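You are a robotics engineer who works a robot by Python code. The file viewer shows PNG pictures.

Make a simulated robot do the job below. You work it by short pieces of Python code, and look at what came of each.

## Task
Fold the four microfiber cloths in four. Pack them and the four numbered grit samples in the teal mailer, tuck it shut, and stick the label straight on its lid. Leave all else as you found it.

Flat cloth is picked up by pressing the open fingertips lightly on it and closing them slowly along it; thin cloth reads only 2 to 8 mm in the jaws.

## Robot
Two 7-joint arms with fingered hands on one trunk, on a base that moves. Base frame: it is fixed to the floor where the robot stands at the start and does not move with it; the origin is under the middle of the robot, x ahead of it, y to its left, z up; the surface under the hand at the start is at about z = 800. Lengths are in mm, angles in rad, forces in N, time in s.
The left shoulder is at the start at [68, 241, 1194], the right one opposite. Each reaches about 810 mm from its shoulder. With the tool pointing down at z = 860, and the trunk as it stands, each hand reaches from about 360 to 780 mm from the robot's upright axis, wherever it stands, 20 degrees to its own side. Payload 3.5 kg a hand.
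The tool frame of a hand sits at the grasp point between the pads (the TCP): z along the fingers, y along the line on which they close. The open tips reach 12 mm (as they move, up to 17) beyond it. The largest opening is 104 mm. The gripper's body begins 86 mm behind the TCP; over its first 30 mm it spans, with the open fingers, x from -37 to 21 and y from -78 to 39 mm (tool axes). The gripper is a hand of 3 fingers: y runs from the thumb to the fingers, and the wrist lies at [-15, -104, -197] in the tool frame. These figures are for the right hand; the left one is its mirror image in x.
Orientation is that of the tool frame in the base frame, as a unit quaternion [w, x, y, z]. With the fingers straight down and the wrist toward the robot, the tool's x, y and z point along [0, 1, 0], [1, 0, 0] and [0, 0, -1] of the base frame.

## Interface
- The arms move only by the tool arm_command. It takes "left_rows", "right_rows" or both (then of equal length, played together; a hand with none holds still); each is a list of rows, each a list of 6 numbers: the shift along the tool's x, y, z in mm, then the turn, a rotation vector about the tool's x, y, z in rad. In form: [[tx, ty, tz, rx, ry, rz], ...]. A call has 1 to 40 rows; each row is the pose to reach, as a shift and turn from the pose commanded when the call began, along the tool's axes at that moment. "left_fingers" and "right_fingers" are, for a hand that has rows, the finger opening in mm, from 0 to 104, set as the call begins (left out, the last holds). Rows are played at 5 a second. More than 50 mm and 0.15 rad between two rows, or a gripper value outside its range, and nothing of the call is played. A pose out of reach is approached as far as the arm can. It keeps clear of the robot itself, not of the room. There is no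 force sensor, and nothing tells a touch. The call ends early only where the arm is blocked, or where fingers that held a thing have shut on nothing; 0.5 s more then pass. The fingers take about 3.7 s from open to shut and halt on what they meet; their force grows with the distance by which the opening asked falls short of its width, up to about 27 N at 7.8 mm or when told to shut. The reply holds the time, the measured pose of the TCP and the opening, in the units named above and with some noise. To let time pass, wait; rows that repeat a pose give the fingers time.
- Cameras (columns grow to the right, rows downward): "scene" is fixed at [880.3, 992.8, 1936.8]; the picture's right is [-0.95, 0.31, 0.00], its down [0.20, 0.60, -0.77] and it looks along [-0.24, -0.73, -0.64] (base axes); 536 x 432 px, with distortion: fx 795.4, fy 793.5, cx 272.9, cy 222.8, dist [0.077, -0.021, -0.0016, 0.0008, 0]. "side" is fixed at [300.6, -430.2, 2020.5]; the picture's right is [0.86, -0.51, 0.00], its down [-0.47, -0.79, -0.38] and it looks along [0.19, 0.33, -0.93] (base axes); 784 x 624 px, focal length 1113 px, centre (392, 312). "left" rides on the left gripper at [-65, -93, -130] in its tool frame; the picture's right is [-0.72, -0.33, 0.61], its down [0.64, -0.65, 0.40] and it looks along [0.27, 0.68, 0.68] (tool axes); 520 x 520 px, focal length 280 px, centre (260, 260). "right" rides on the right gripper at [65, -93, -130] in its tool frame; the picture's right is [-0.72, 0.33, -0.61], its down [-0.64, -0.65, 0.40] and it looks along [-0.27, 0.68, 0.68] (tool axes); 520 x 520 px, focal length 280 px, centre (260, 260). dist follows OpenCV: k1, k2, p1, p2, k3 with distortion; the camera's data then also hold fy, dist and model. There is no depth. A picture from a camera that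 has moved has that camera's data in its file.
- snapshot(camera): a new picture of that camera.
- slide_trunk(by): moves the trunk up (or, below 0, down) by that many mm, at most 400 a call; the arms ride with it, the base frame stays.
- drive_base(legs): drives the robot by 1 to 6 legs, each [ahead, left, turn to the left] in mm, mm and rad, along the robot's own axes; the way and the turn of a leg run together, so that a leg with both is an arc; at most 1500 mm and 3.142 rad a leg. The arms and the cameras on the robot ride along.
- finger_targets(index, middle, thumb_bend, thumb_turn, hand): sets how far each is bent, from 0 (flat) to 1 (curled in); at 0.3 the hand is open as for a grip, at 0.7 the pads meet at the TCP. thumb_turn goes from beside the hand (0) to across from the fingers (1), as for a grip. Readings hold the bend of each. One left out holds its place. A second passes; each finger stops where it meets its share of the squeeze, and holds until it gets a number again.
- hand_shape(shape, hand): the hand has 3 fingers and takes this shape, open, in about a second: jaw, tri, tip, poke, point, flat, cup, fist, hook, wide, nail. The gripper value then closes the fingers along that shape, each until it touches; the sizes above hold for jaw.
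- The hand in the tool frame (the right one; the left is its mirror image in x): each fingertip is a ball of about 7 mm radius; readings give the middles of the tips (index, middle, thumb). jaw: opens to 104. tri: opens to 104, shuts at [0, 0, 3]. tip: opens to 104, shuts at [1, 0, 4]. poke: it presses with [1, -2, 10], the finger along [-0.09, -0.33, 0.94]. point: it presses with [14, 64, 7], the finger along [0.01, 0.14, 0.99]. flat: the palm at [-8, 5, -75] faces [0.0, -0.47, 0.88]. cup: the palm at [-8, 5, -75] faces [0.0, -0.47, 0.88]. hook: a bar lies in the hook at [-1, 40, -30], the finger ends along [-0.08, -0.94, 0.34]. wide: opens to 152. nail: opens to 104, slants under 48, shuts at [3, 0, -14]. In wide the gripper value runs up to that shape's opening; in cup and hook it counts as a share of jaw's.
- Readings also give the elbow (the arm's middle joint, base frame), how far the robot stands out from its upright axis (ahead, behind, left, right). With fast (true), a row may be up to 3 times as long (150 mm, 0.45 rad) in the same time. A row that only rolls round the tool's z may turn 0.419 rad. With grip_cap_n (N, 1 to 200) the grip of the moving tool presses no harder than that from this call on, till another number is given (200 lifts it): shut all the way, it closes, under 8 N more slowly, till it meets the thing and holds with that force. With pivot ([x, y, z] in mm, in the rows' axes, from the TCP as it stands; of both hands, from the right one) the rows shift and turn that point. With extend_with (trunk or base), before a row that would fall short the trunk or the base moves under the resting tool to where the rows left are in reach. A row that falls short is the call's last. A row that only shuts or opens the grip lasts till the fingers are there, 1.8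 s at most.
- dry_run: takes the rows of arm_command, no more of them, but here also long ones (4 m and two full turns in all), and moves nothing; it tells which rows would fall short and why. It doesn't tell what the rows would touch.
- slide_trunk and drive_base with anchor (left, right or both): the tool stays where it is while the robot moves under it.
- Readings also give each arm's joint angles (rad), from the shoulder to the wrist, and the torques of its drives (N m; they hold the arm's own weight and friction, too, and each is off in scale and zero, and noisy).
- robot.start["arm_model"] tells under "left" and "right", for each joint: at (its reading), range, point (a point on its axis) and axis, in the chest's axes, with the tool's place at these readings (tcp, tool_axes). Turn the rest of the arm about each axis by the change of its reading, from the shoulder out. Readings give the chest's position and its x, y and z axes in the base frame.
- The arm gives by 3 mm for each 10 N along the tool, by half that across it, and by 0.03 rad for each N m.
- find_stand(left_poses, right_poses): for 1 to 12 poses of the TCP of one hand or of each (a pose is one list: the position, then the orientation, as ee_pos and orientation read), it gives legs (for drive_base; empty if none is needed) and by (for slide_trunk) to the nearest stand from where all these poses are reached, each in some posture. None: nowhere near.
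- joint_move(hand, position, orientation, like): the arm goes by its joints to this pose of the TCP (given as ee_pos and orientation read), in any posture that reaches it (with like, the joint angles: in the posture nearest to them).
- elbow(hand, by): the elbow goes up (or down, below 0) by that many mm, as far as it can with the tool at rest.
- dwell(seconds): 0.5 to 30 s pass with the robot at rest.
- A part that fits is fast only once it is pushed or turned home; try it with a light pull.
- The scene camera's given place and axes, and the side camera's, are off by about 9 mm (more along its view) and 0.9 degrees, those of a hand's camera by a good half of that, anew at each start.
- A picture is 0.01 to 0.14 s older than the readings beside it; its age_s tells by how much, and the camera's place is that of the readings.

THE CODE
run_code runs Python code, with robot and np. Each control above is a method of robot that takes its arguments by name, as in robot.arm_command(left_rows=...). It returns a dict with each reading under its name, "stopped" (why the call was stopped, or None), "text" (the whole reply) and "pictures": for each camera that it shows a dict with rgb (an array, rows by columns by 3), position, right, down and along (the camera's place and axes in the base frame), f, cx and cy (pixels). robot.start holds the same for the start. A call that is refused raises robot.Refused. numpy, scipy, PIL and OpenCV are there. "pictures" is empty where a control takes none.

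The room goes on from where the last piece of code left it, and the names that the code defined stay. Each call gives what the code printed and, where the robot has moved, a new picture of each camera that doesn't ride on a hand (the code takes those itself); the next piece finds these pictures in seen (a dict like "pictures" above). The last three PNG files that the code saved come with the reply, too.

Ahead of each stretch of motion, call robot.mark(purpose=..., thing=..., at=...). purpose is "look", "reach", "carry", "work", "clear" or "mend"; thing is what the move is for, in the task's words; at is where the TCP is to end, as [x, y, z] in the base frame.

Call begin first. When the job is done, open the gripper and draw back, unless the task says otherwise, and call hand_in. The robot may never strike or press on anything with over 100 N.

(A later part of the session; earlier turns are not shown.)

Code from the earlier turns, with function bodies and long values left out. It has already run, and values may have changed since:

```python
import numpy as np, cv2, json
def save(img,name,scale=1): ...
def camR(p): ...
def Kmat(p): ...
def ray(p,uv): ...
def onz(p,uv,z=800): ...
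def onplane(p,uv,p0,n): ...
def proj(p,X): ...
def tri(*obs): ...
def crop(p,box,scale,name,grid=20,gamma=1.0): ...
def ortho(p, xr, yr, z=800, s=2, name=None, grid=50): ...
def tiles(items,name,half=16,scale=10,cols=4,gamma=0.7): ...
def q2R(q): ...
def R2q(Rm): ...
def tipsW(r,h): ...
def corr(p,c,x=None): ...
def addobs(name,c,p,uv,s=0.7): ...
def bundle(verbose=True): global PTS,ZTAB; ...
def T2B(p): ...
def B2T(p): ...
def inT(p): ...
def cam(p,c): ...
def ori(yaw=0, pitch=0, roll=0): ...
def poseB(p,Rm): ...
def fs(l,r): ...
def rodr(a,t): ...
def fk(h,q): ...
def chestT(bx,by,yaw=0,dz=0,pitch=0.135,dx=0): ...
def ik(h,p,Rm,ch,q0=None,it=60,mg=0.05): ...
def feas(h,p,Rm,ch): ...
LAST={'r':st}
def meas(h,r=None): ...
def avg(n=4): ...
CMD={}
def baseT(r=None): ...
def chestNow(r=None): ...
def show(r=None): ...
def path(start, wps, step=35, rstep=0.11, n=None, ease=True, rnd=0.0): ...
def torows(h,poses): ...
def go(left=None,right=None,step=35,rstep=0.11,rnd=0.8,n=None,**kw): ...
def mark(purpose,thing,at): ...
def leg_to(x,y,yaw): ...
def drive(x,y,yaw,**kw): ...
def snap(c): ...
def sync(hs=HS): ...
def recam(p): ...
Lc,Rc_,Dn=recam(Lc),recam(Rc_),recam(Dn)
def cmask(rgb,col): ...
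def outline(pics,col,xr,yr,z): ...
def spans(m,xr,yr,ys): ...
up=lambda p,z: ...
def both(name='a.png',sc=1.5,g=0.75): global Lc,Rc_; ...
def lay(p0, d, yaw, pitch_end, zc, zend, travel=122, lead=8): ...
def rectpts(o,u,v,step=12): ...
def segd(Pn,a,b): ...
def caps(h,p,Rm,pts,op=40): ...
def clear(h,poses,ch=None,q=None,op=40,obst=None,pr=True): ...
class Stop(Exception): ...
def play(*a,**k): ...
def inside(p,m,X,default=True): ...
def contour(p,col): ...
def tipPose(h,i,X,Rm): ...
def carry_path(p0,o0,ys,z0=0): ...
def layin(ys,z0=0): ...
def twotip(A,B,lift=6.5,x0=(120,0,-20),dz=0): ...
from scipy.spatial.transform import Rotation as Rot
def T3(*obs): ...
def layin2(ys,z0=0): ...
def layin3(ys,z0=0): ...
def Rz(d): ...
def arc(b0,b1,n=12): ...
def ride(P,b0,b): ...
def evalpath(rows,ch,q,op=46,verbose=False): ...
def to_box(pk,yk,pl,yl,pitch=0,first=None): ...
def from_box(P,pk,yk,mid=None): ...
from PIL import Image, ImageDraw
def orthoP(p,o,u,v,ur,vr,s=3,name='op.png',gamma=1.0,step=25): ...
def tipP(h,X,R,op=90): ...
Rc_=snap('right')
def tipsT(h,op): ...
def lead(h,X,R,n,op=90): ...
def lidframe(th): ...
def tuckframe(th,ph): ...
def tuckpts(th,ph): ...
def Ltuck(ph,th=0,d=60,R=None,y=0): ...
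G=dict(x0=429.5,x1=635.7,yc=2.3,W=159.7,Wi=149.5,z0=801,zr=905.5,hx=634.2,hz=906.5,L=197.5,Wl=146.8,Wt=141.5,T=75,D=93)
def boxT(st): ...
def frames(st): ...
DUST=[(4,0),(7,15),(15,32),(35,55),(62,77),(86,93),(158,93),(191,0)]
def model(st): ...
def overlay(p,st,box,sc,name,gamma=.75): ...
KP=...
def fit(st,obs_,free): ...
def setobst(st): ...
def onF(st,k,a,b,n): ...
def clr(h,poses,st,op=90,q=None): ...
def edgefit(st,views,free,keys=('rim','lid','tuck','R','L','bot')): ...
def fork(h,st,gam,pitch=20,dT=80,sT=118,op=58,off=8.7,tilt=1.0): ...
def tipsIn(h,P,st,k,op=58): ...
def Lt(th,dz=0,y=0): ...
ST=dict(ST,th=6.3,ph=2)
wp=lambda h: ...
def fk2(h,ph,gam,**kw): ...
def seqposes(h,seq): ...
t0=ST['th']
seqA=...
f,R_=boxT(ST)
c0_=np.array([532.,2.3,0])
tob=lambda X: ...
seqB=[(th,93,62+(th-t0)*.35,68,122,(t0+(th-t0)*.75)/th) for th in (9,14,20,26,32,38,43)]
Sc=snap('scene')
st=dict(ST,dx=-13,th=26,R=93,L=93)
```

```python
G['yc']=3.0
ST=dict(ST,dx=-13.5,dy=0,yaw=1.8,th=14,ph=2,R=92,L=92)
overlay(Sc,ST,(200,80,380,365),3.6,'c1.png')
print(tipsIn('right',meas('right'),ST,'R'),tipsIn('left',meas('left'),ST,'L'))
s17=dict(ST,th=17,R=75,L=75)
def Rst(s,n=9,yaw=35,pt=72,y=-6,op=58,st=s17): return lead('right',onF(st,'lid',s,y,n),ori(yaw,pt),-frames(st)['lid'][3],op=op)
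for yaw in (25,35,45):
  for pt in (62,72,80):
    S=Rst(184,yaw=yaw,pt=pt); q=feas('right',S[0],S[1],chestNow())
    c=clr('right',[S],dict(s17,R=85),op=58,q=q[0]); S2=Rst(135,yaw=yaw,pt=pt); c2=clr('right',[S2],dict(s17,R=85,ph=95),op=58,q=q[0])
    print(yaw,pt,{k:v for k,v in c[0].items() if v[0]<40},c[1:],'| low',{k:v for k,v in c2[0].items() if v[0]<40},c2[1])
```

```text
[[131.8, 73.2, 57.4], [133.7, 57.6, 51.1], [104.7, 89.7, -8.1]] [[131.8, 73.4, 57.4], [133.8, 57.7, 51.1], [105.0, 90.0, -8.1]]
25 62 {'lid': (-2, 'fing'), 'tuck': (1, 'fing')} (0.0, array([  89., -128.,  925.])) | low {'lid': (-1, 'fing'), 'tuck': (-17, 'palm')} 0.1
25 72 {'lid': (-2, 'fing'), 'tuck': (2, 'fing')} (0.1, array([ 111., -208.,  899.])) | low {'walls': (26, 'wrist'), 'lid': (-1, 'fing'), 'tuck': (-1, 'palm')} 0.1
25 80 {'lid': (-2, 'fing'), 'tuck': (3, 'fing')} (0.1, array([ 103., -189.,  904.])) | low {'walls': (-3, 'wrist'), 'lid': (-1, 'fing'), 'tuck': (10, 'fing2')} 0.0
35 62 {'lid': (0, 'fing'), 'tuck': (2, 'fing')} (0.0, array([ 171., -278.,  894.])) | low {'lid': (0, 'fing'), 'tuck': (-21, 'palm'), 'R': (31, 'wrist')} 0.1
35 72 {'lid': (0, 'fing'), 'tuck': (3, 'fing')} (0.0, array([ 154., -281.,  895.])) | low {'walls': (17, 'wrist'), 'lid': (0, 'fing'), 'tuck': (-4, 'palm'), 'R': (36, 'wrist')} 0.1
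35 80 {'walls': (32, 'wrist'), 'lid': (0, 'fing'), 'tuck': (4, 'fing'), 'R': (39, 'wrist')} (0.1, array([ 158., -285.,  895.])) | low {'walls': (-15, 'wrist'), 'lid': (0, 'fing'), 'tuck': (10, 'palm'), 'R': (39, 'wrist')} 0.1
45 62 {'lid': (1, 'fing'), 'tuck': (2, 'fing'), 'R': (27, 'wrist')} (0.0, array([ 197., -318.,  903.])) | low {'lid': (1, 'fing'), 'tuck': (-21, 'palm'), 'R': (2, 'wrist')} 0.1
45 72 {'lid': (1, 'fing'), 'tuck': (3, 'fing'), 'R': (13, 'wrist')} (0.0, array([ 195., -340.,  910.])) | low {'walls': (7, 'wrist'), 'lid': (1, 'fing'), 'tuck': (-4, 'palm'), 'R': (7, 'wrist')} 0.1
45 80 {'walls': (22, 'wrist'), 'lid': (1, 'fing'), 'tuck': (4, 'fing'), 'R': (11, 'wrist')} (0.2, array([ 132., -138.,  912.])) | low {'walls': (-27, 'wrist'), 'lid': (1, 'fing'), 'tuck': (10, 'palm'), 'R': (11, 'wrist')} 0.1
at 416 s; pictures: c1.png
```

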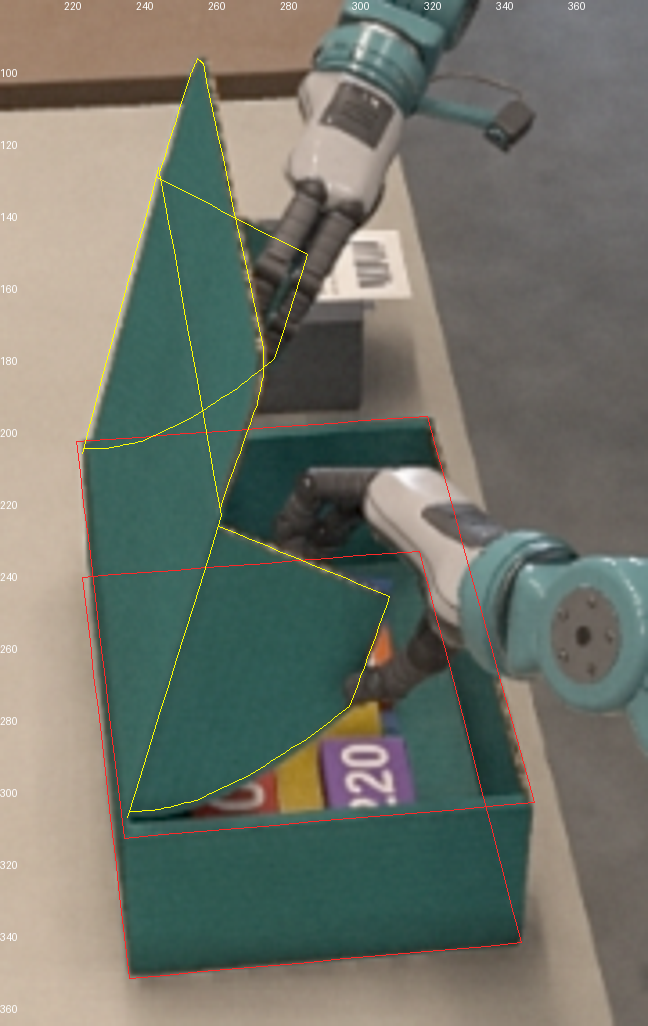

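```python
s15=dict(ST,th=15.5,R=78,L=78)
Rs=Rst(185,yaw=35,pt=72,st=s15)
s6=dict(ST,th=6.3,ph=2)
oLt=ori(-45,0)
def Lk(st,d,n=-8.7,y=-4,R=None,op=58): return lead('left',onF(st,'tuck',d,y,n),oLt if R is None else R,frames(st)['tuck'][3],op=op)
PL_,PR_=CMD['left'],CMD['right']
L0=Lk(s6,70,-14)
wl=[(PL_[0]+[-4,16,3],PL_[1]),(PL_[0]+[-22,26,22],PL_[1]),(np.array([505,140,1130.]),ori(-62,12)),(np.array([555,60,1210.]),ori(-50,3)),(L0[0]+[0,0,34],oLt),L0]
wr=[(PR_[0]+[-4,-16,3],PR_[1]),(PR_[0]+[-35,-20,10],PR_[1]),(np.array([470,-85,1025.]),ori(52,42)),(Rs[0]+[-55,-18,-6],ori(38,66)),Rs]
n=17
rl=path(PL_,wl,n=n,rnd=.7); rr=path(PR_,wr,n=n,rnd=.7)
for th,ph in ((6,65),(6,85),(12,80)):
    st=dict(ST,th=th,R=ph,L=ph)
    print(th,ph,'L',{k:v for k,v in clear('left',rl[2:],op=58,obst=setobst(st),pr=False)[0].items() if v[0]<40},'R',{k:v for k,v in clear('right',rr[2:],op=58,obst=setobst(st),pr=False)[0].items() if v[0]<40})
print(clr('right',rr,s6,op=58)[1:],clr('left',rl,s6,op=58)[1:])
print([np.round(p[0]).tolist() for p in rr]); print([np.round(p[0]).tolist() for p in rl])
r=play(left=rl,right=rr,dry=True); print(r['text'][:300])
```

```text
6 65 L {'tuck': (4, 'fing', 14), 'L': (26, 'thumb', 1)} R {'lid': (30, 'fing', 14), 'tuck': (33, 'fing', 14)}
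6 85 L {'tuck': (4, 'fing', 14), 'L': (23, 'thumb', 2)} R {'lid': (30, 'fing', 14), 'tuck': (33, 'fing', 14), 'R': (38, 'thumb', 0)}
12 80 L {'tuck': (-11, 'fing', 8), 'L': (8, 'thumb', 1)} R {'lid': (11, 'fing', 14), 'tuck': (14, 'fing', 14), 'R': (27, 'thumb', 0)}
(30.2, array([ 198., -332.,  907.])) (9.0, array([ 427.,  362., 1276.]))
[[514.0, -130.0, 1008.0], [495.0, -136.0, 1013.0], [483.0, -133.0, 1016.0], [479.0, -123.0, 1018.0], [477.0, -113.0, 1020.0], [475.0, -104.0, 1022.0], [472.0, -94.0, 1023.0], [472.0, -83.0, 1026.0], [473.0, -73.0, 1028.0], [477.0, -61.0, 1032.0], [480.0, -50.0, 1035.0], [483.0, -39.0, 1038.0], [487.0, -28.0, 1041.0], [498.0, -18.0, 1044.0], [519.0, -9.0, 1047.0], [536.0, -3.0, 1048.0], [543.0, -1.0, 1049.0]]
[[507.0, 134.0, 1009.0], [496.0, 145.0, 1023.0], [491.0, 148.0, 1040.0], [493.0, 147.0, 1058.0], [496.0, 145.0, 1075.0], [499.0, 143.0, 1093.0], [502.0, 142.0, 1111.0], [507.0, 136.0, 1128.0], [514.0, 125.0, 1145.0], [524.0, 109.0, 1161.0], [534.0, 93.0, 1177.0], [544.0, 77.0, 1193.0], [556.0, 60.0, 1205.0], [569.0, 44.0, 1209.0], [579.0, 34.0, 1199.0], [581.0, 31.0, 1185.0], [581.0, 31.0, 1178.0]]
dry: right hand would fall short: row 3, 4, 5, 6, 7, 8, 9, 10, 11, 12, 13, 14, 15 (row 3: joint 4 at its end (1 is at the shoulder); short by 5.0 mm and 0.017 rad; another posture of the arm reaches the last pose; with extend_with the robot looks for a place from which the rows are in reach)
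left fingertips at the last pose, as now bent (base frame): [[588.0, -126.0, 1174.0], [602.0, -117.0, 1174.0], [554.0, -62.0, 1175.0]]
right fingertips at the last pose, as now bent (base frame): [[542.0, -105.0, 1082.0], [548.0, -121.0, 1082.0], [523.0, -119.0, 1014.0]]
right hand would fall short: row 3, 4, 5, 6, 7, 8, 9, 10, 11, 12, 13, 14, 15 (row 3: joint 4 at its end (1 is at the shoulder); short by 5.0 mm and 0.017 rad; another posture of the arm reaches the last pose; with extend_with the robot looks for a place from which the rows are in reach)
left fingert
at 416 s; pictures: scene, side
```

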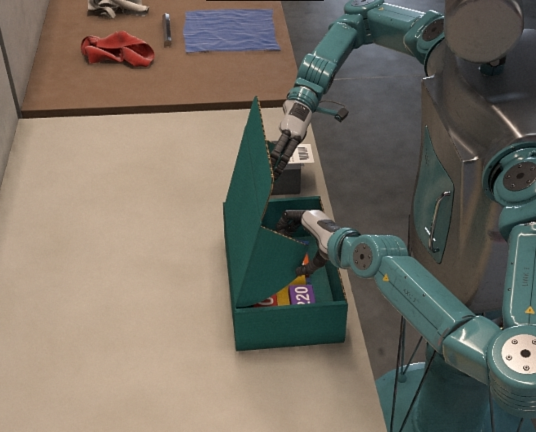

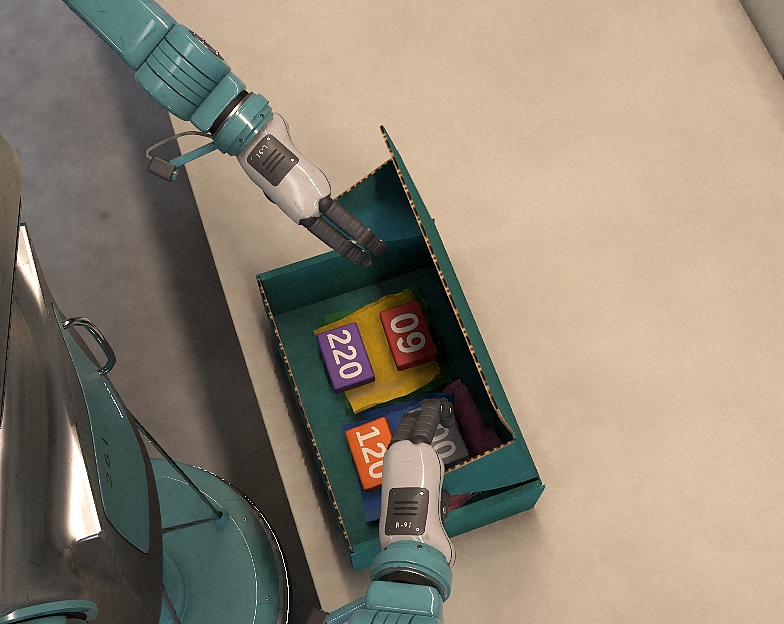

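```python
SH={'right':clear('right',[CMD['right']],pr=False)[3][1],'left':clear('left',[CMD['left']],pr=False)[3][1]}
WOFF={'right':np.array([-15,-104,-197.]),'left':np.array([15,-104,-197.])}
wd=lambda h,P: np.linalg.norm(P[0]+P[1]@WOFF[h]-SH[h])
print(SH,wd('right',PR_),wd('right',Rs),[round(wd('right',P)) for P in rr[:4]])
def handclr(h,P,O,op=58):
    m=1e9
    for nm,a,b,r_ in caps(h,P[0],P[1],np.zeros((7,3)),op)[:7]:
        m=min(m,segd(O,a,b).min()-r_ if np.ndim(segd(O,a,b)) else segd(O,a,b)-r_)
    return m
Oall=np.vstack([v for st in (dict(ST,th=6.5,R=70),dict(ST,th=7.5,R=86)) for k,v in setobst(st).items() if k in ('R','walls','lid','tuck')])
Oall=Oall[Oall[:,1]<60]
from scipy.optimize import minimize
def mk(x): return [(PR_[0]+[-3,-14,2],PR_[1]),(x[0:3],ori(*x[3:6])),(x[6:9],ori(*x[9:12])),Rs]
def cost(x):
    rows=path(PR_,mk(x),n=12,rnd=.7)
    c=sum(max(0,20-handclr('right',P,Oall))**2 for P in rows[2:])+sum(max(0,232-wd('right',P))**2 for P in rows)
    pts=np.array([PR_[0]]+[P[0] for P in rows]); ang=sum(np.linalg.norm(Rot.from_matrix(a[1].T@b[1]).as_rotvec()) for a,b in zip([PR_]+rows[:-1],rows))
    return c+.3*np.linalg.norm(np.diff(pts,axis=0),axis=1).sum()+60*ang
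x0=np.array([500,-110,1005,70,45,10,510,-50,1025,52,68,0.])
o=minimize(cost,x0,method='Powell',options=dict(maxfev=1500,xtol=.5,ftol=1e-3)); print(np.round(o.x),o.fun)
rr=path(PR_,mk(o.x),n=17,rnd=.7)
print([round(wd('right',P)) for P in rr],[round(handclr('right',P,Oall)) for P in rr])
print(clr('right',rr[2:],dict(s6,R=80),op=58))
```

```text
{'right': array([ 167.2, -242.1, 1194.8]), 'left': array([ 161.9,  238.8, 1194.8])} 264.52100256033043 293.8373265402125 [261, 244, 231, 225]
[ 492.  -87. 1016.   48.   54.   -4.  543.   -1. 1049.   48.   54.   -4.] 105.20196493894883
[263, 257, 250, 244, 239, 235, 232, 232, 236, 244, 254, 264, 270, 276, 284, 291, 294] [5, 7, 11, 18, 26, 35, 45, 46, 47, 50, 35, 24, 22, 23, 24, 25, 25]
({'walls': (65, 'wrist'), 'disp': (77, 'elbow'), 'lid': (26, 'fing'), 'tuck': (30, 'fing'), 'R': (17, 'thumb'), 'L': (122, 'fing')}, 11.6, array([ 188., -320.,  903.]))
at 416 s; pictures: none, as the robot has not moved
```

```python
def mk(x): return [(PR_[0]+[-3,-14,2],PR_[1]),(x[0:3],ori(*x[3:6])),Rs]
def cost(x):
    rows=path(PR_,mk(x),n=12,rnd=.7)
    c=sum(max(0,16-handclr('right',P,Oall))**2 for P in rows[2:])+sum(max(0,248-wd('right',P))**2 for P in rows)
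    pts=np.array([PR_[0]]+[P[0] for P in rows]); ang=sum(np.linalg.norm(Rot.from_matrix(a[1].T@b[1]).as_rotvec()) for a,b in zip([PR_]+rows[:-1],rows))
    return c+.3*np.linalg.norm(np.diff(pts,axis=0),axis=1).sum()+60*ang
o=minimize(cost,np.array([500,-90,1010,55,52,0.]),method='Powell',options=dict(maxfev=900,xtol=.5,ftol=1e-3)); print(np.round(o.x),o.fun)
rr=path(PR_,mk(o.x),n=17,rnd=.7)
wl=[(PL_[0]+[-3,15,3],PL_[1]),(PL_[0]+[-8,34,30],PL_[1]),(np.array([512,165,1130.]),ori(-66,12)),(np.array([560,75,1215.]),ori(-52,3)),(L0[0]+[0,0,34],oLt),L0]
rl=path(PL_,wl,n=17,rnd=.7)
print([round(wd('right',P)) for P in rr],[round(handclr('right',P,Oall)) for P in rr]); print([round(wd('left',P)) for P in rl])
for th,ph in ((6,65),(6,85),(9,80)):
    st=dict(ST,th=th,R=ph,L=ph)
    print(th,ph,'L',{k:v for k,v in clear('left',rl[2:],op=58,obst=setobst(st),pr=False)[0].items() if v[0]<40})
print(clr('right',rr[2:],dict(s6,R=80),op=58))
r=play(left=rl,right=rr,dry=True); print(r['text'][:300])
```

```text
[ 515.  -36. 1028.   55.   53.   -9.] 100.62867546265382
[264, 260, 257, 254, 251, 249, 248, 248, 249, 251, 255, 261, 268, 275, 284, 291, 294] [3, 3, 6, 14, 18, 25, 34, 44, 47, 50, 48, 44, 39, 34, 30, 27, 25]
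[251, 247, 250, 261, 276, 293, 313, 332, 341, 354, 370, 388, 406, 421, 425, 421, 417]
6 65 L {'tuck': (4, 'fing', 14), 'L': (10, 'thumb', 1)}
6 85 L {'tuck': (4, 'fing', 14), 'L': (15, 'fing', 0)}
9 80 L {'tuck': (-5, 'fing', 8), 'L': (15, 'thumb', 0)}
({'walls': (65, 'wrist'), 'disp': (102, 'fore'), 'lid': (29, 'fing'), 'tuck': (32, 'fing'), 'R': (14, 'thumb'), 'L': (129, 'fing')}, 0.4, array([ 173., -300.,  898.]))
dry: every row is in reach
left fingertips at the last pose, as now bent (base frame): [[588.0, -126.0, 1174.0], [602.0, -117.0, 1174.0], [554.0, -62.0, 1175.0]]
right fingertips at the last pose, as now bent (base frame): [[542.0, -105.0, 1082.0], [548.0, -121.0, 1082.0], [523.0, -119.0, 1014.0]]
every row is in reach
left fingertips at the last pose, as now bent (base frame): [[588.0, -126.0, 1174.0], [602.0, -117.0, 1174.0], [554.0, -62.0, 1175.0]]
right fingertips at the last pose, as now bent (base frame): [[542.0, -105.0, 1082.0], [548.0, -121.0, 1082.0], [523.0, -119.0, 1014.0]]
at 416 s; pictures: scene, side
```

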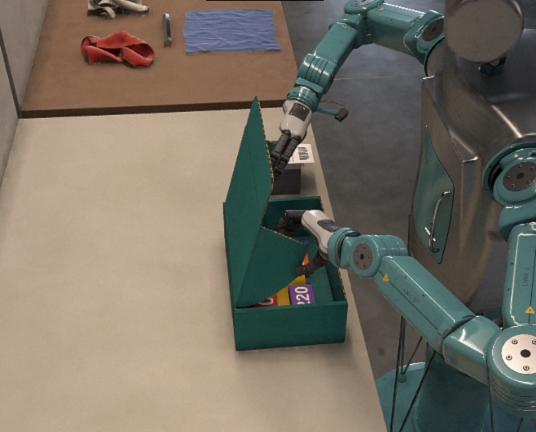

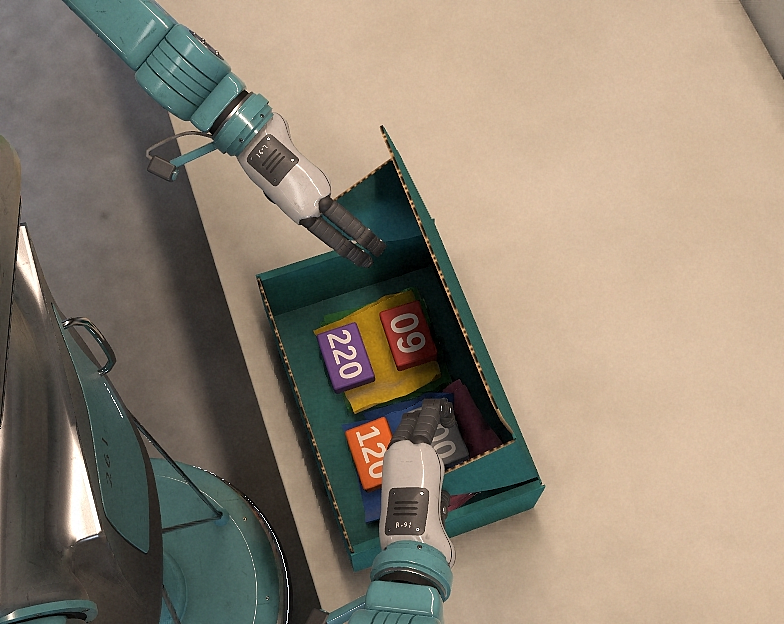

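```python
mark('reach','teal mailer tuck flap',L0[0])
r=play(left=rl[:3],right=rr[:3])
Sc=snap('scene'); Sd=snap('side'); both('b.png')
st=dict(ST,th=6.5,R=75,L=75)
overlay(Sd,st,(240,60,620,600),2,'c2.png'); overlay(Lc,st,(100,60,520,480),2.4,'c1.png');
```

```text
t 417.1 stopped None base [92.5 -2.7  0.8] chest [ 144.7   -1.7 1197.5] pitch 0.135
  left [ 503.1  159.2 1046.4] err [-0.6  1.3  0.1] [ 0.1 -0.  -0.1] open 57.4 tips [[-6.0, 36.0, 4.0], [10.8, 35.7, 4.2], [-0.3, -36.3, 3.8]] elbow [ 229.5  533.3 1172. ]
  right [ 514.5 -112.2 1011.8] err [-0.9  1.  -0. ] [ 0.2 -0.2  0.1] open 57.1 tips [[6.3, 36.1, 4.2], [-11.2, 35.5, 4.0], [-0.2, -36.6, 2.6]] elbow [ 261.8 -519.1 1115. ]
at 417 s; pictures: scene, side, b.png, c2.png, c1.png
```

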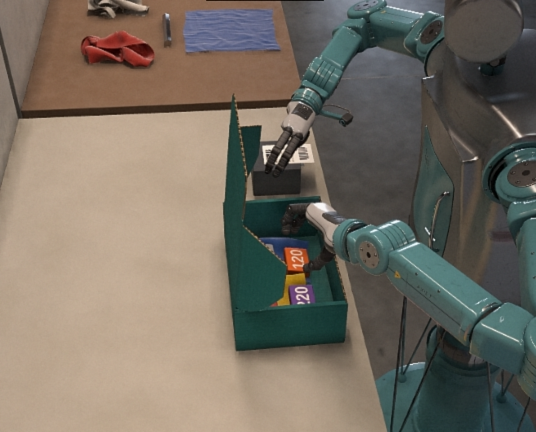

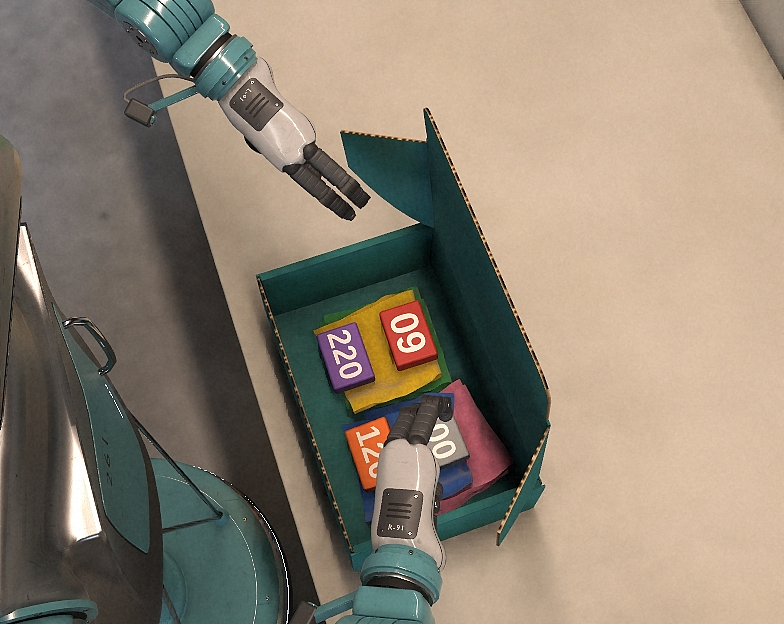

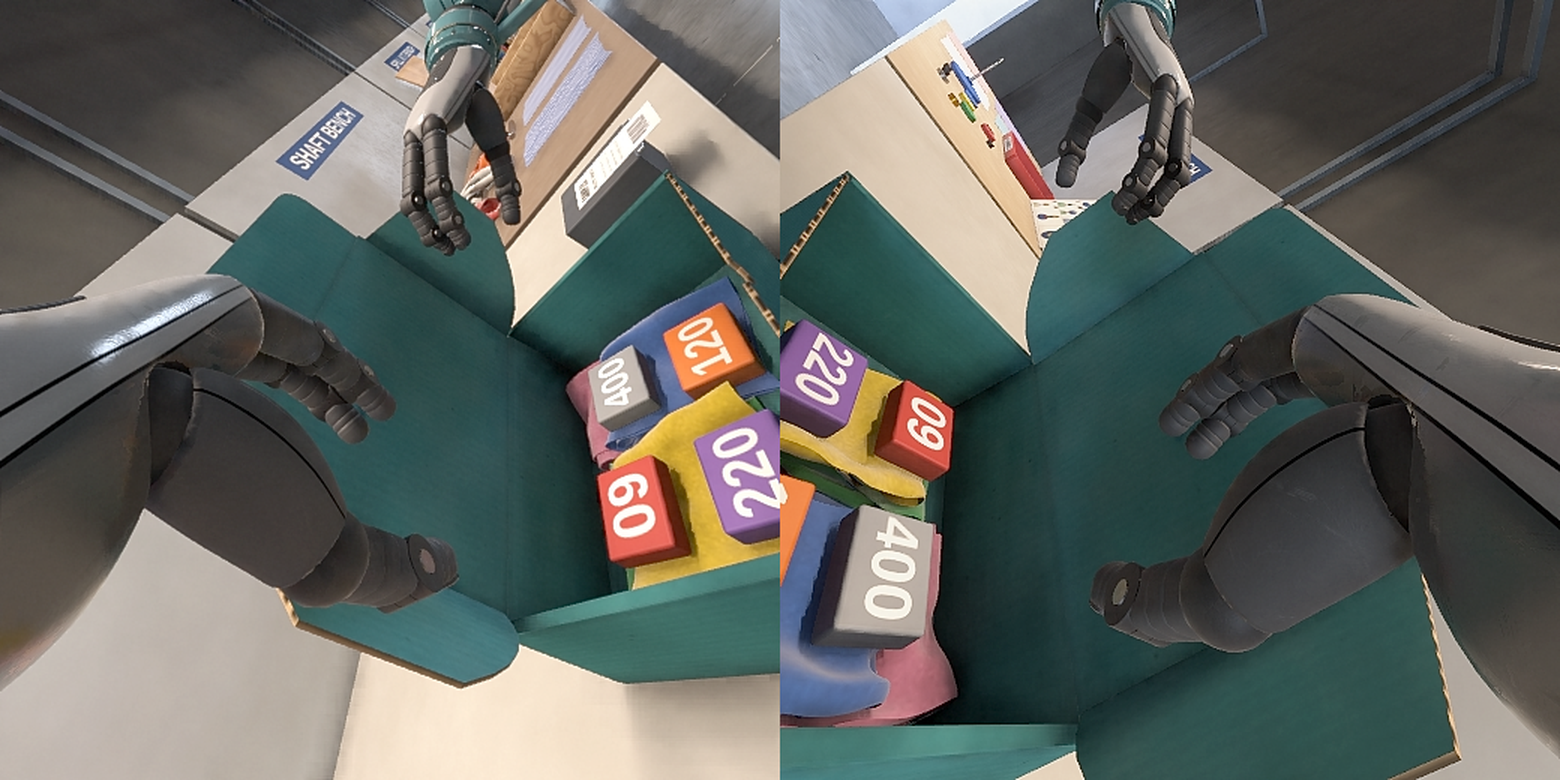

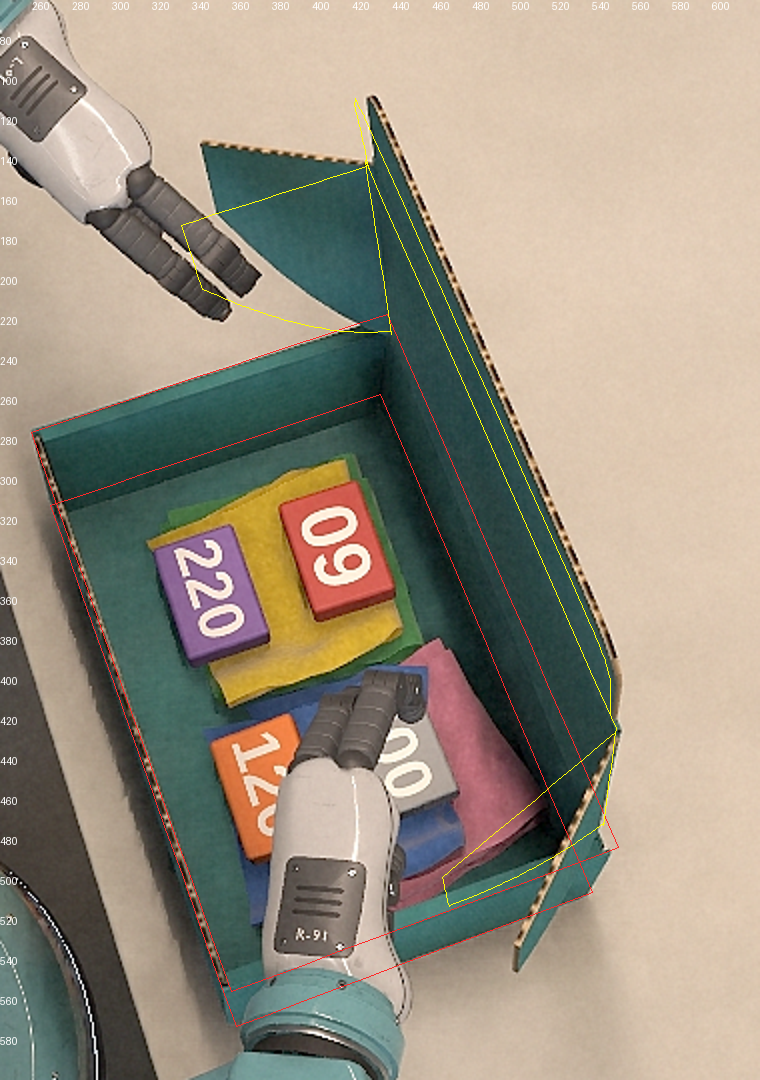

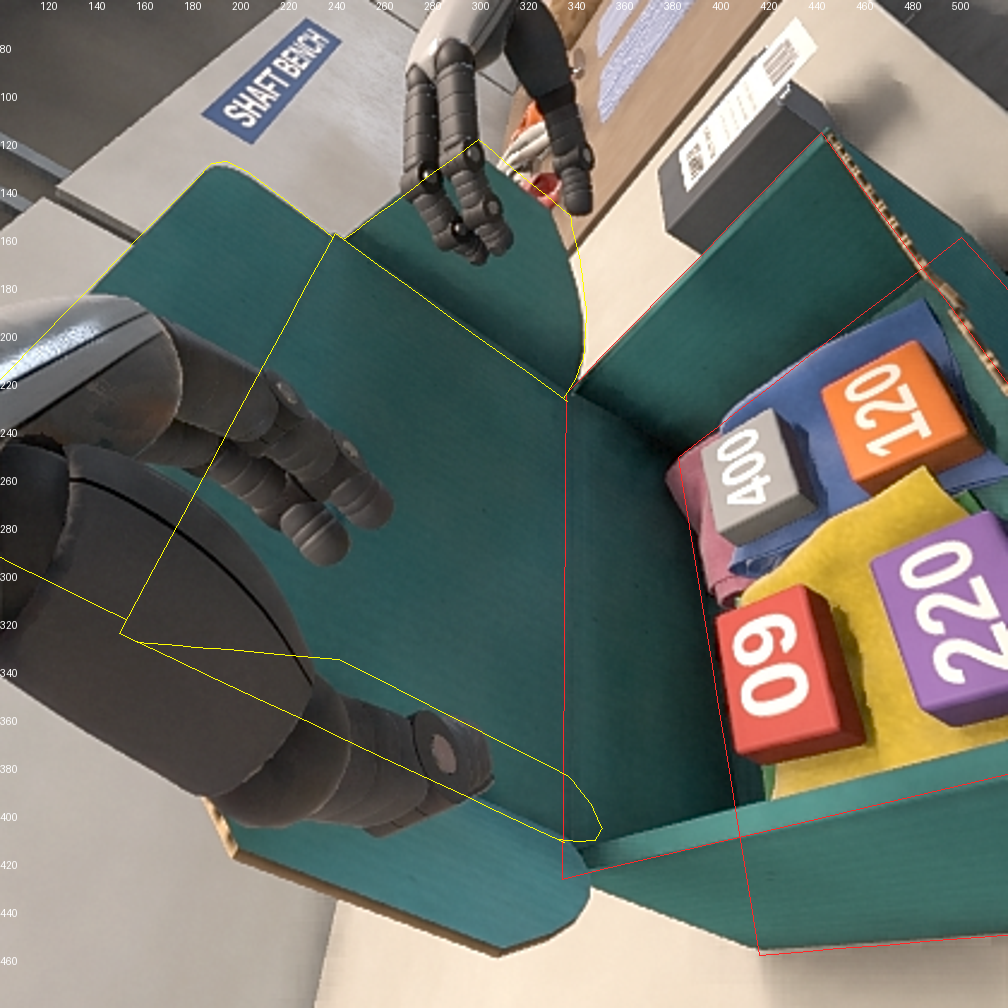

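```python
import inspect
print(ST)
print(len(rl),len(rr))
print(meas('left'),meas('right'))
print(G)
```

```text
{'dx': -13.5, 'dy': 0, 'yaw': 1.8, 'th': 14, 'ph': 2, 'R': 92, 'L': 92}
17 17
(array([ 503.1,  159.2, 1046.4]), array([[ 0.9,  0.3,  0.4],
       [ 0.4, -0.9, -0.3],
       [ 0.3,  0.4, -0.9]])) (array([ 514.5, -112.2, 1011.8]), array([[-0.8,  0.2,  0.5],
       [ 0.5,  0.8,  0.4],
       [-0.3,  0.5, -0.8]]))
{'x0': 429.5, 'x1': 635.7, 'yc': 3.0, 'W': 159.7, 'Wi': 149.5, 'z0': 801, 'zr': 905.5, 'hx': 633.2, 'hz': 906.5, 'L': 197.5, 'Wl': 146.8, 'Wt': 141.5, 'T': 79, 'D': 93}
at 417 s; pictures: none, as the robot has not moved
```

```python
ST=dict(ST,th=6,R=48,L=48)
Sd=snap('side');Sc=snap('scene');both('h.png')
Image.fromarray(Sd['rgb']).resize((1176,936),Image.BICUBIC).save('sd.png')
Image.fromarray(Sc['rgb']).resize((1072,864),Image.BICUBIC).save('sc.png')
print(s17); print(L0,Rs); print([np.round(p[0]) for p in rl]); print([np.round(p[0]) for p in rr])
```

```text
{'dx': -13.5, 'dy': 0, 'yaw': 1.8, 'th': 17, 'ph': 2, 'R': 75, 'L': 75}
(array([ 580.6,   31.3, 1177.8]), array([[ 0.7,  0.7,  0. ],
       [ 0.7, -0.7,  0. ],
       [ 0. ,  0. , -1. ]])) (array([ 543.4,   -1. , 1049.3]), array([[-0.6,  0.3,  0.8],
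       [ 0.8,  0.2,  0.5],
       [ 0. ,  1. , -0.3]]))
[array([ 508.,  135., 1010.]), array([ 504.,  150., 1027.]), array([ 504.,  158., 1046.]), array([ 505.,  160., 1064.]), array([ 507.,  161., 1082.]), array([ 509.,  163., 1099.]), array([ 511.,  163., 1117.]), array([ 515.,  158., 1134.]), array([ 524.,  143., 1151.]), array([ 533.,  125., 1167.]), array([ 543.,  108., 1184.]), array([ 552.,   90., 1201.]), array([ 562.,   70., 1211.]), array([ 572.,   49., 1212.]), array([ 579.,   35., 1201.]), array([ 581.,   31., 1186.]), array([ 581.,   31., 1178.])]
[array([ 517., -127., 1007.]), array([ 516., -122., 1009.]), array([ 515., -113., 1012.]), array([ 515., -102., 1014.]), array([ 515.,  -90., 1017.]), array([ 515.,  -79., 1019.]), array([ 515.,  -67., 1022.]), array([ 515.,  -56., 1024.]), array([ 516.,  -45., 1027.]), array([ 518.,  -36., 1029.]), array([ 521.,  -29., 1033.]), array([ 525.,  -24., 1036.]), array([ 530.,  -18., 1039.]), array([ 534.,  -12., 1043.]), array([ 539.,   -7., 1046.]), array([ 542.,   -3., 1048.]), array([ 543.,   -1., 1049.])]
at 417 s; pictures: h.png, sd.png, sc.png
```

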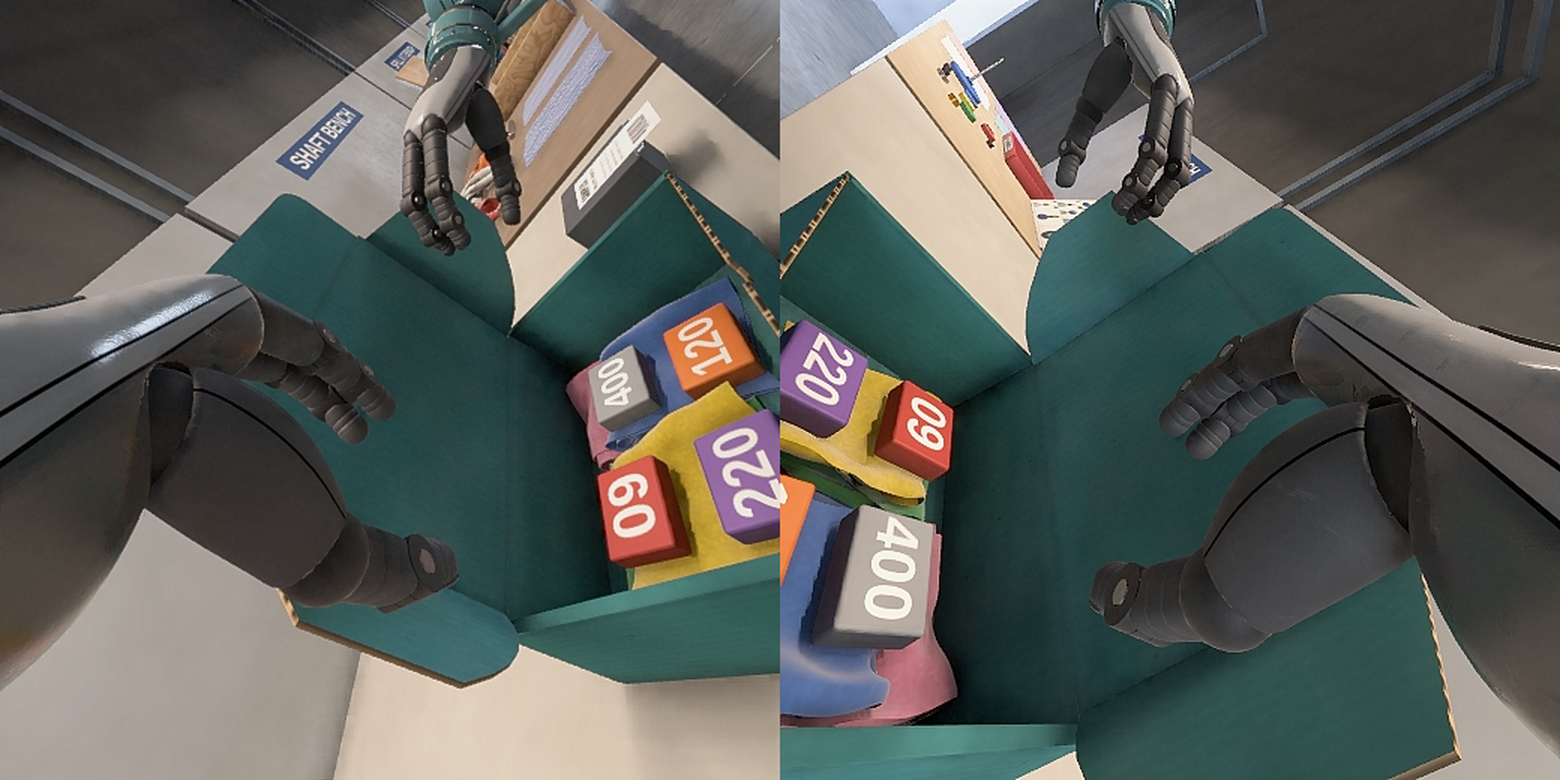

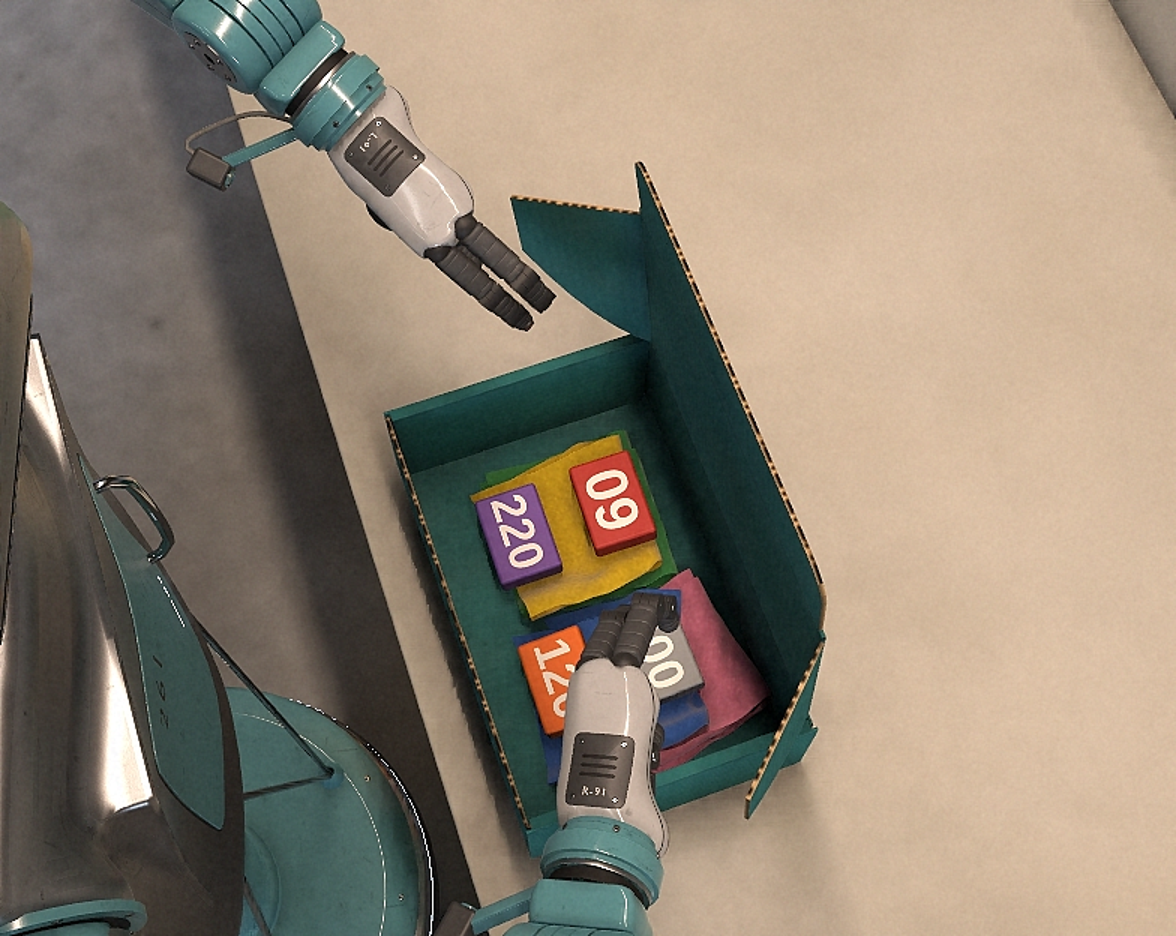

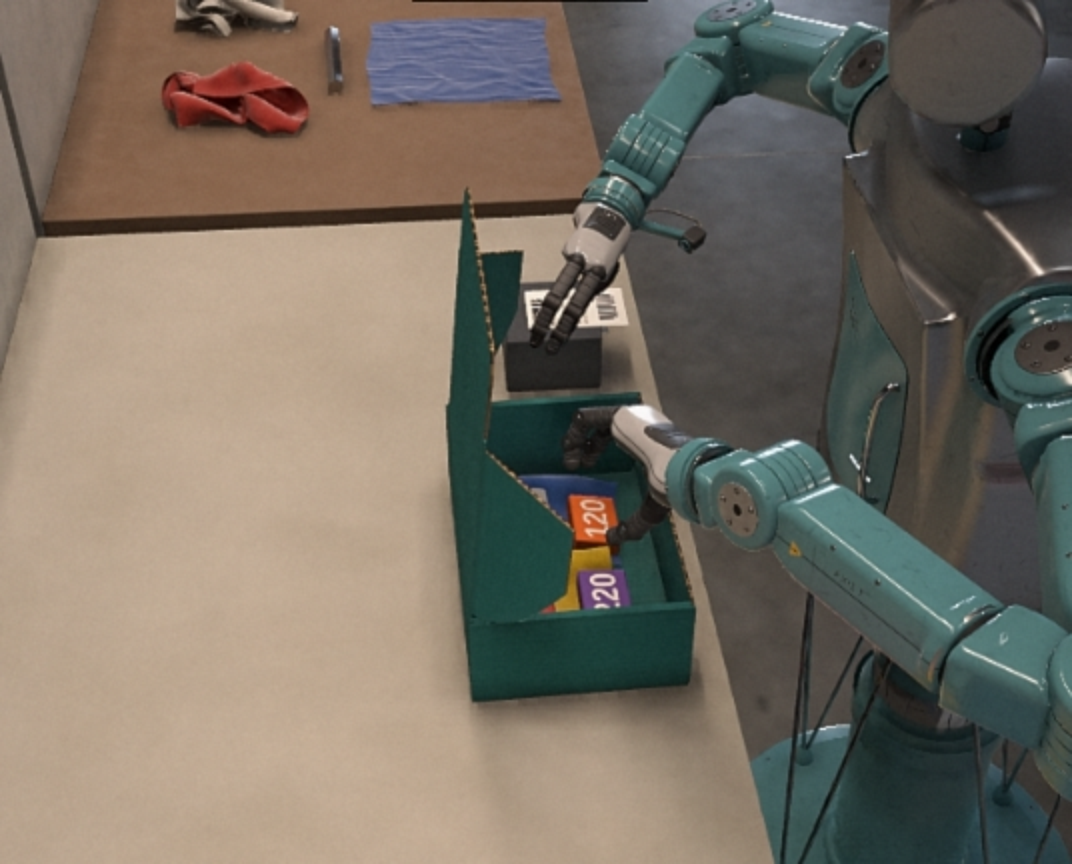

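```python
overlay(Sd,ST,(230,80,600,600),2.2,'o1.png'); overlay(Sc,ST,(200,80,380,370),3.5,'o2.png')
A=overlay(Lc,ST,(0,0,520,520),1.5,'o3.png');B=overlay(Rc_,ST,(0,0,520,520),1.5,'o3.png')
I=Image.new('RGB',(1560,780));I.paste(A,(0,0));I.paste(B,(780,0));I.save('o3.png')
print(KP); print(DUST)
```

```text
{'rFR': ('rim', 0), 'rFL': ('rim', 1), 'rBL': ('rim', 2), 'rBR': ('rim', 3), 'bFR': ('bot', 0), 'bFL': ('bot', 1), 'bBL': ('bot', 2), 'bBR': ('bot', 3), 'lR': ('lid', 1), 'lL': ('lid', 2), 'R1': ('R', 5), 'R2': ('R', 6), 'L1': ('L', 5), 'L2': ('L', 6), 'tR': ('tuck', 2), 'tL': ('tuck', 5)}
[(4, 0), (7, 15), (15, 32), (35, 55), (62, 77), (86, 93), (158, 93), (191, 0)]
at 417 s; pictures: o1.png, o2.png, o3.png
```

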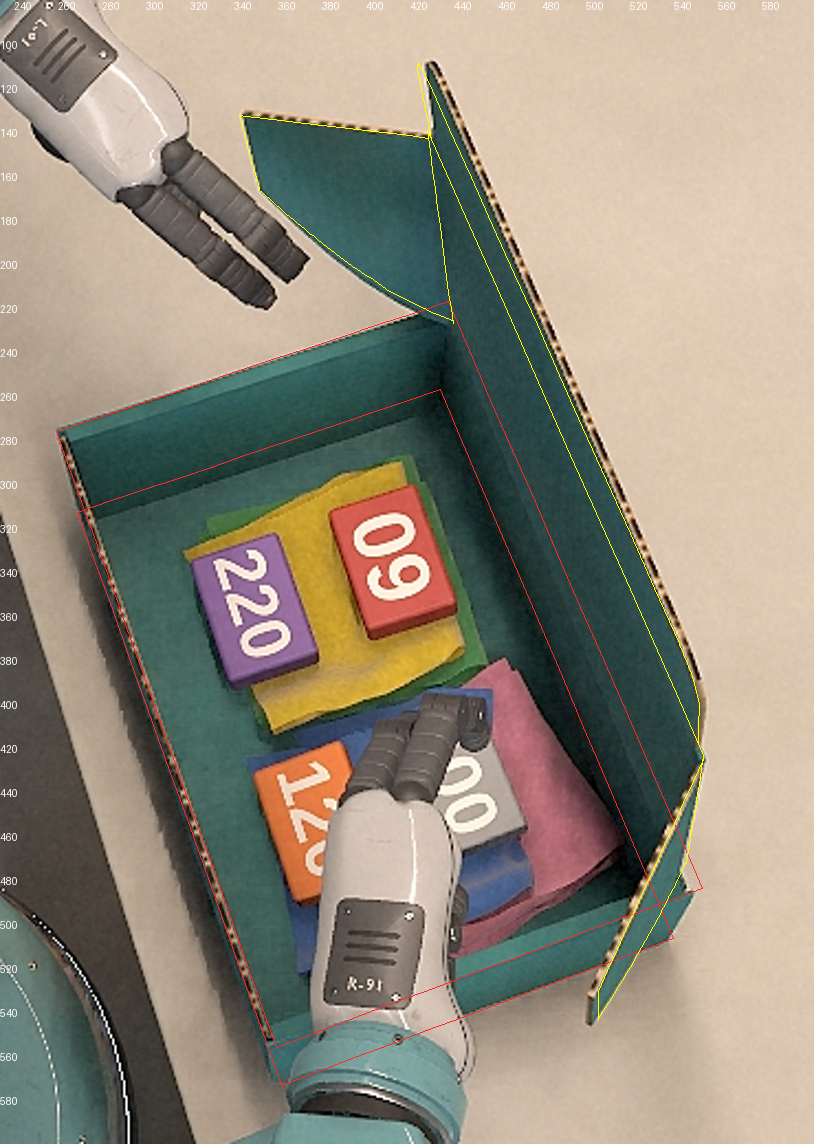

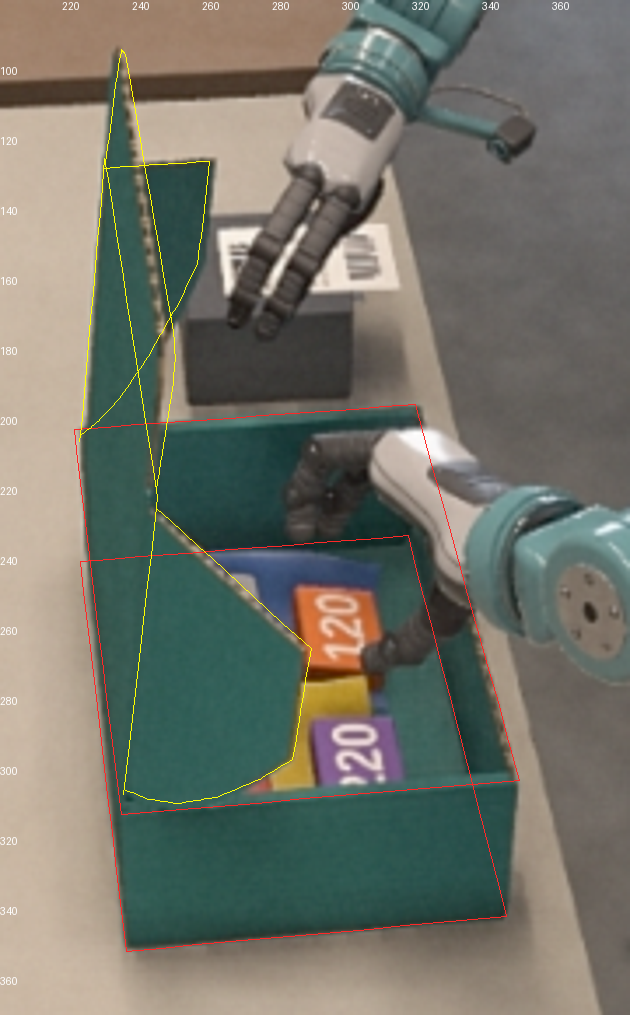

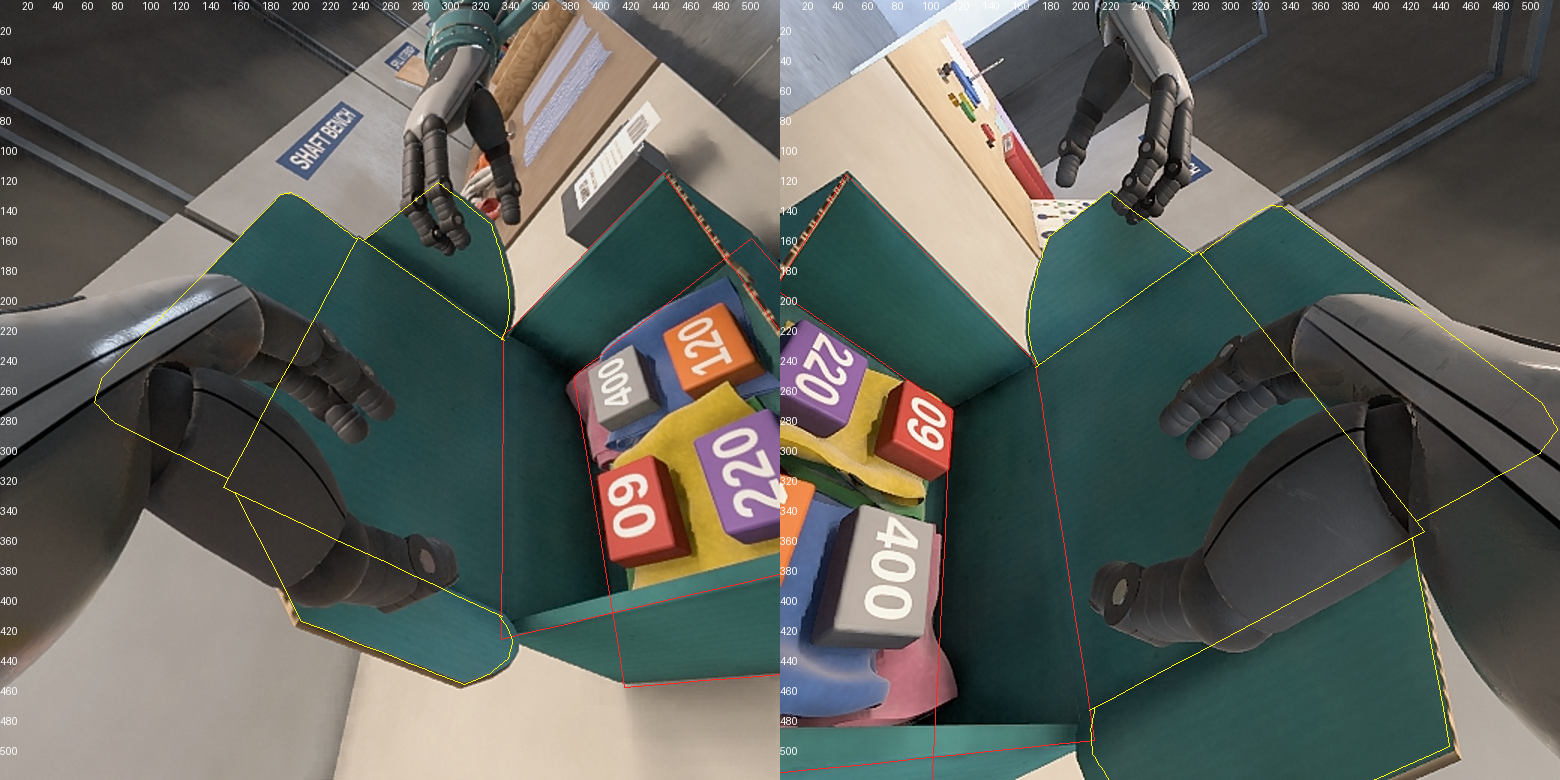

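```python
ST=dict(ST,th=6,ph=0.5,R=49,L=48)
print(tipsIn('left',L0,ST,'tuck'),tipsIn('left',rl[-2],ST,'tuck'),tipsIn('left',rl[-3],ST,'tuck'),tipsIn('left',rl[-4],ST,'tuck'))
print(clr('left',rl[3:],ST,op=58)); print(clr('right',rr[3:],ST,op=58))
s15=dict(ST,th=15.5)
print(tipsIn('right',Rs,s15,'lid'))
print(LAST['r']['right_joint angles'],LAST['r']['left_joint angles'])
print([k for k in LAST['r'].keys()])
```

```text
[[70.4, -4.0, -10.8], [69.0, 7.6, -23.1], [76.0, 53.0, 34.1]] [[78.2, -4.0, -11.6], [76.8, 7.6, -24.0], [83.8, 53.0, 33.3]] [[93.2, -0.7, -11.9], [91.8, 11.0, -24.2], [98.8, 56.3, 33.0]] [[106.3, 12.6, -5.8], [104.8, 23.6, -18.6], [110.2, 71.6, 36.6]]
({'walls': (136, 'thumb'), 'disp': (408, 'fing'), 'lid': (56, 'fing'), 'tuck': (2, 'fing'), 'R': (153, 'fing'), 'L': (31, 'thumb')}, 0.1, array([ 430.,  360., 1269.]))
({'walls': (65, 'wrist'), 'disp': (102, 'fore'), 'lid': (30, 'fing'), 'tuck': (33, 'fing'), 'R': (62, 'thumb2'), 'L': (137, 'fing')}, 0.4, array([ 172., -300.,  897.]))
[[187.5, 8.2, 18.0], [185.0, -6.0, 9.0], [125.4, -9.3, 51.6]]
[0.859, 1.241, -0.995, 2.431, 0.857, -0.36, 0.079] [1.248, 1.412, -1.178, 2.456, 1.365, -0.457, -0.202]
['stopped', 'text', 't', 'left_ee_pos', 'left_orientation', 'left_opening', 'left_shape', 'left_bend', 'left_fingertips', 'left_joint angles', 'left_joint torques', 'left_elbow', 'right_ee_pos', 'right_orientation', 'right_opening', 'right_shape', 'right_bend', 'right_fingertips', 'right_joint angles', 'right_joint torques', 'right_elbow', "left joints allow a turn about the tool's z of", "right joints allow a turn about the tool's z of", 'trunk travel left (down, up)', 'robot x, y, heading', 'stands out', 'chest position', 'chest axes', 'pictures']
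at 417 s; pictures: none, as the robot has not moved
```

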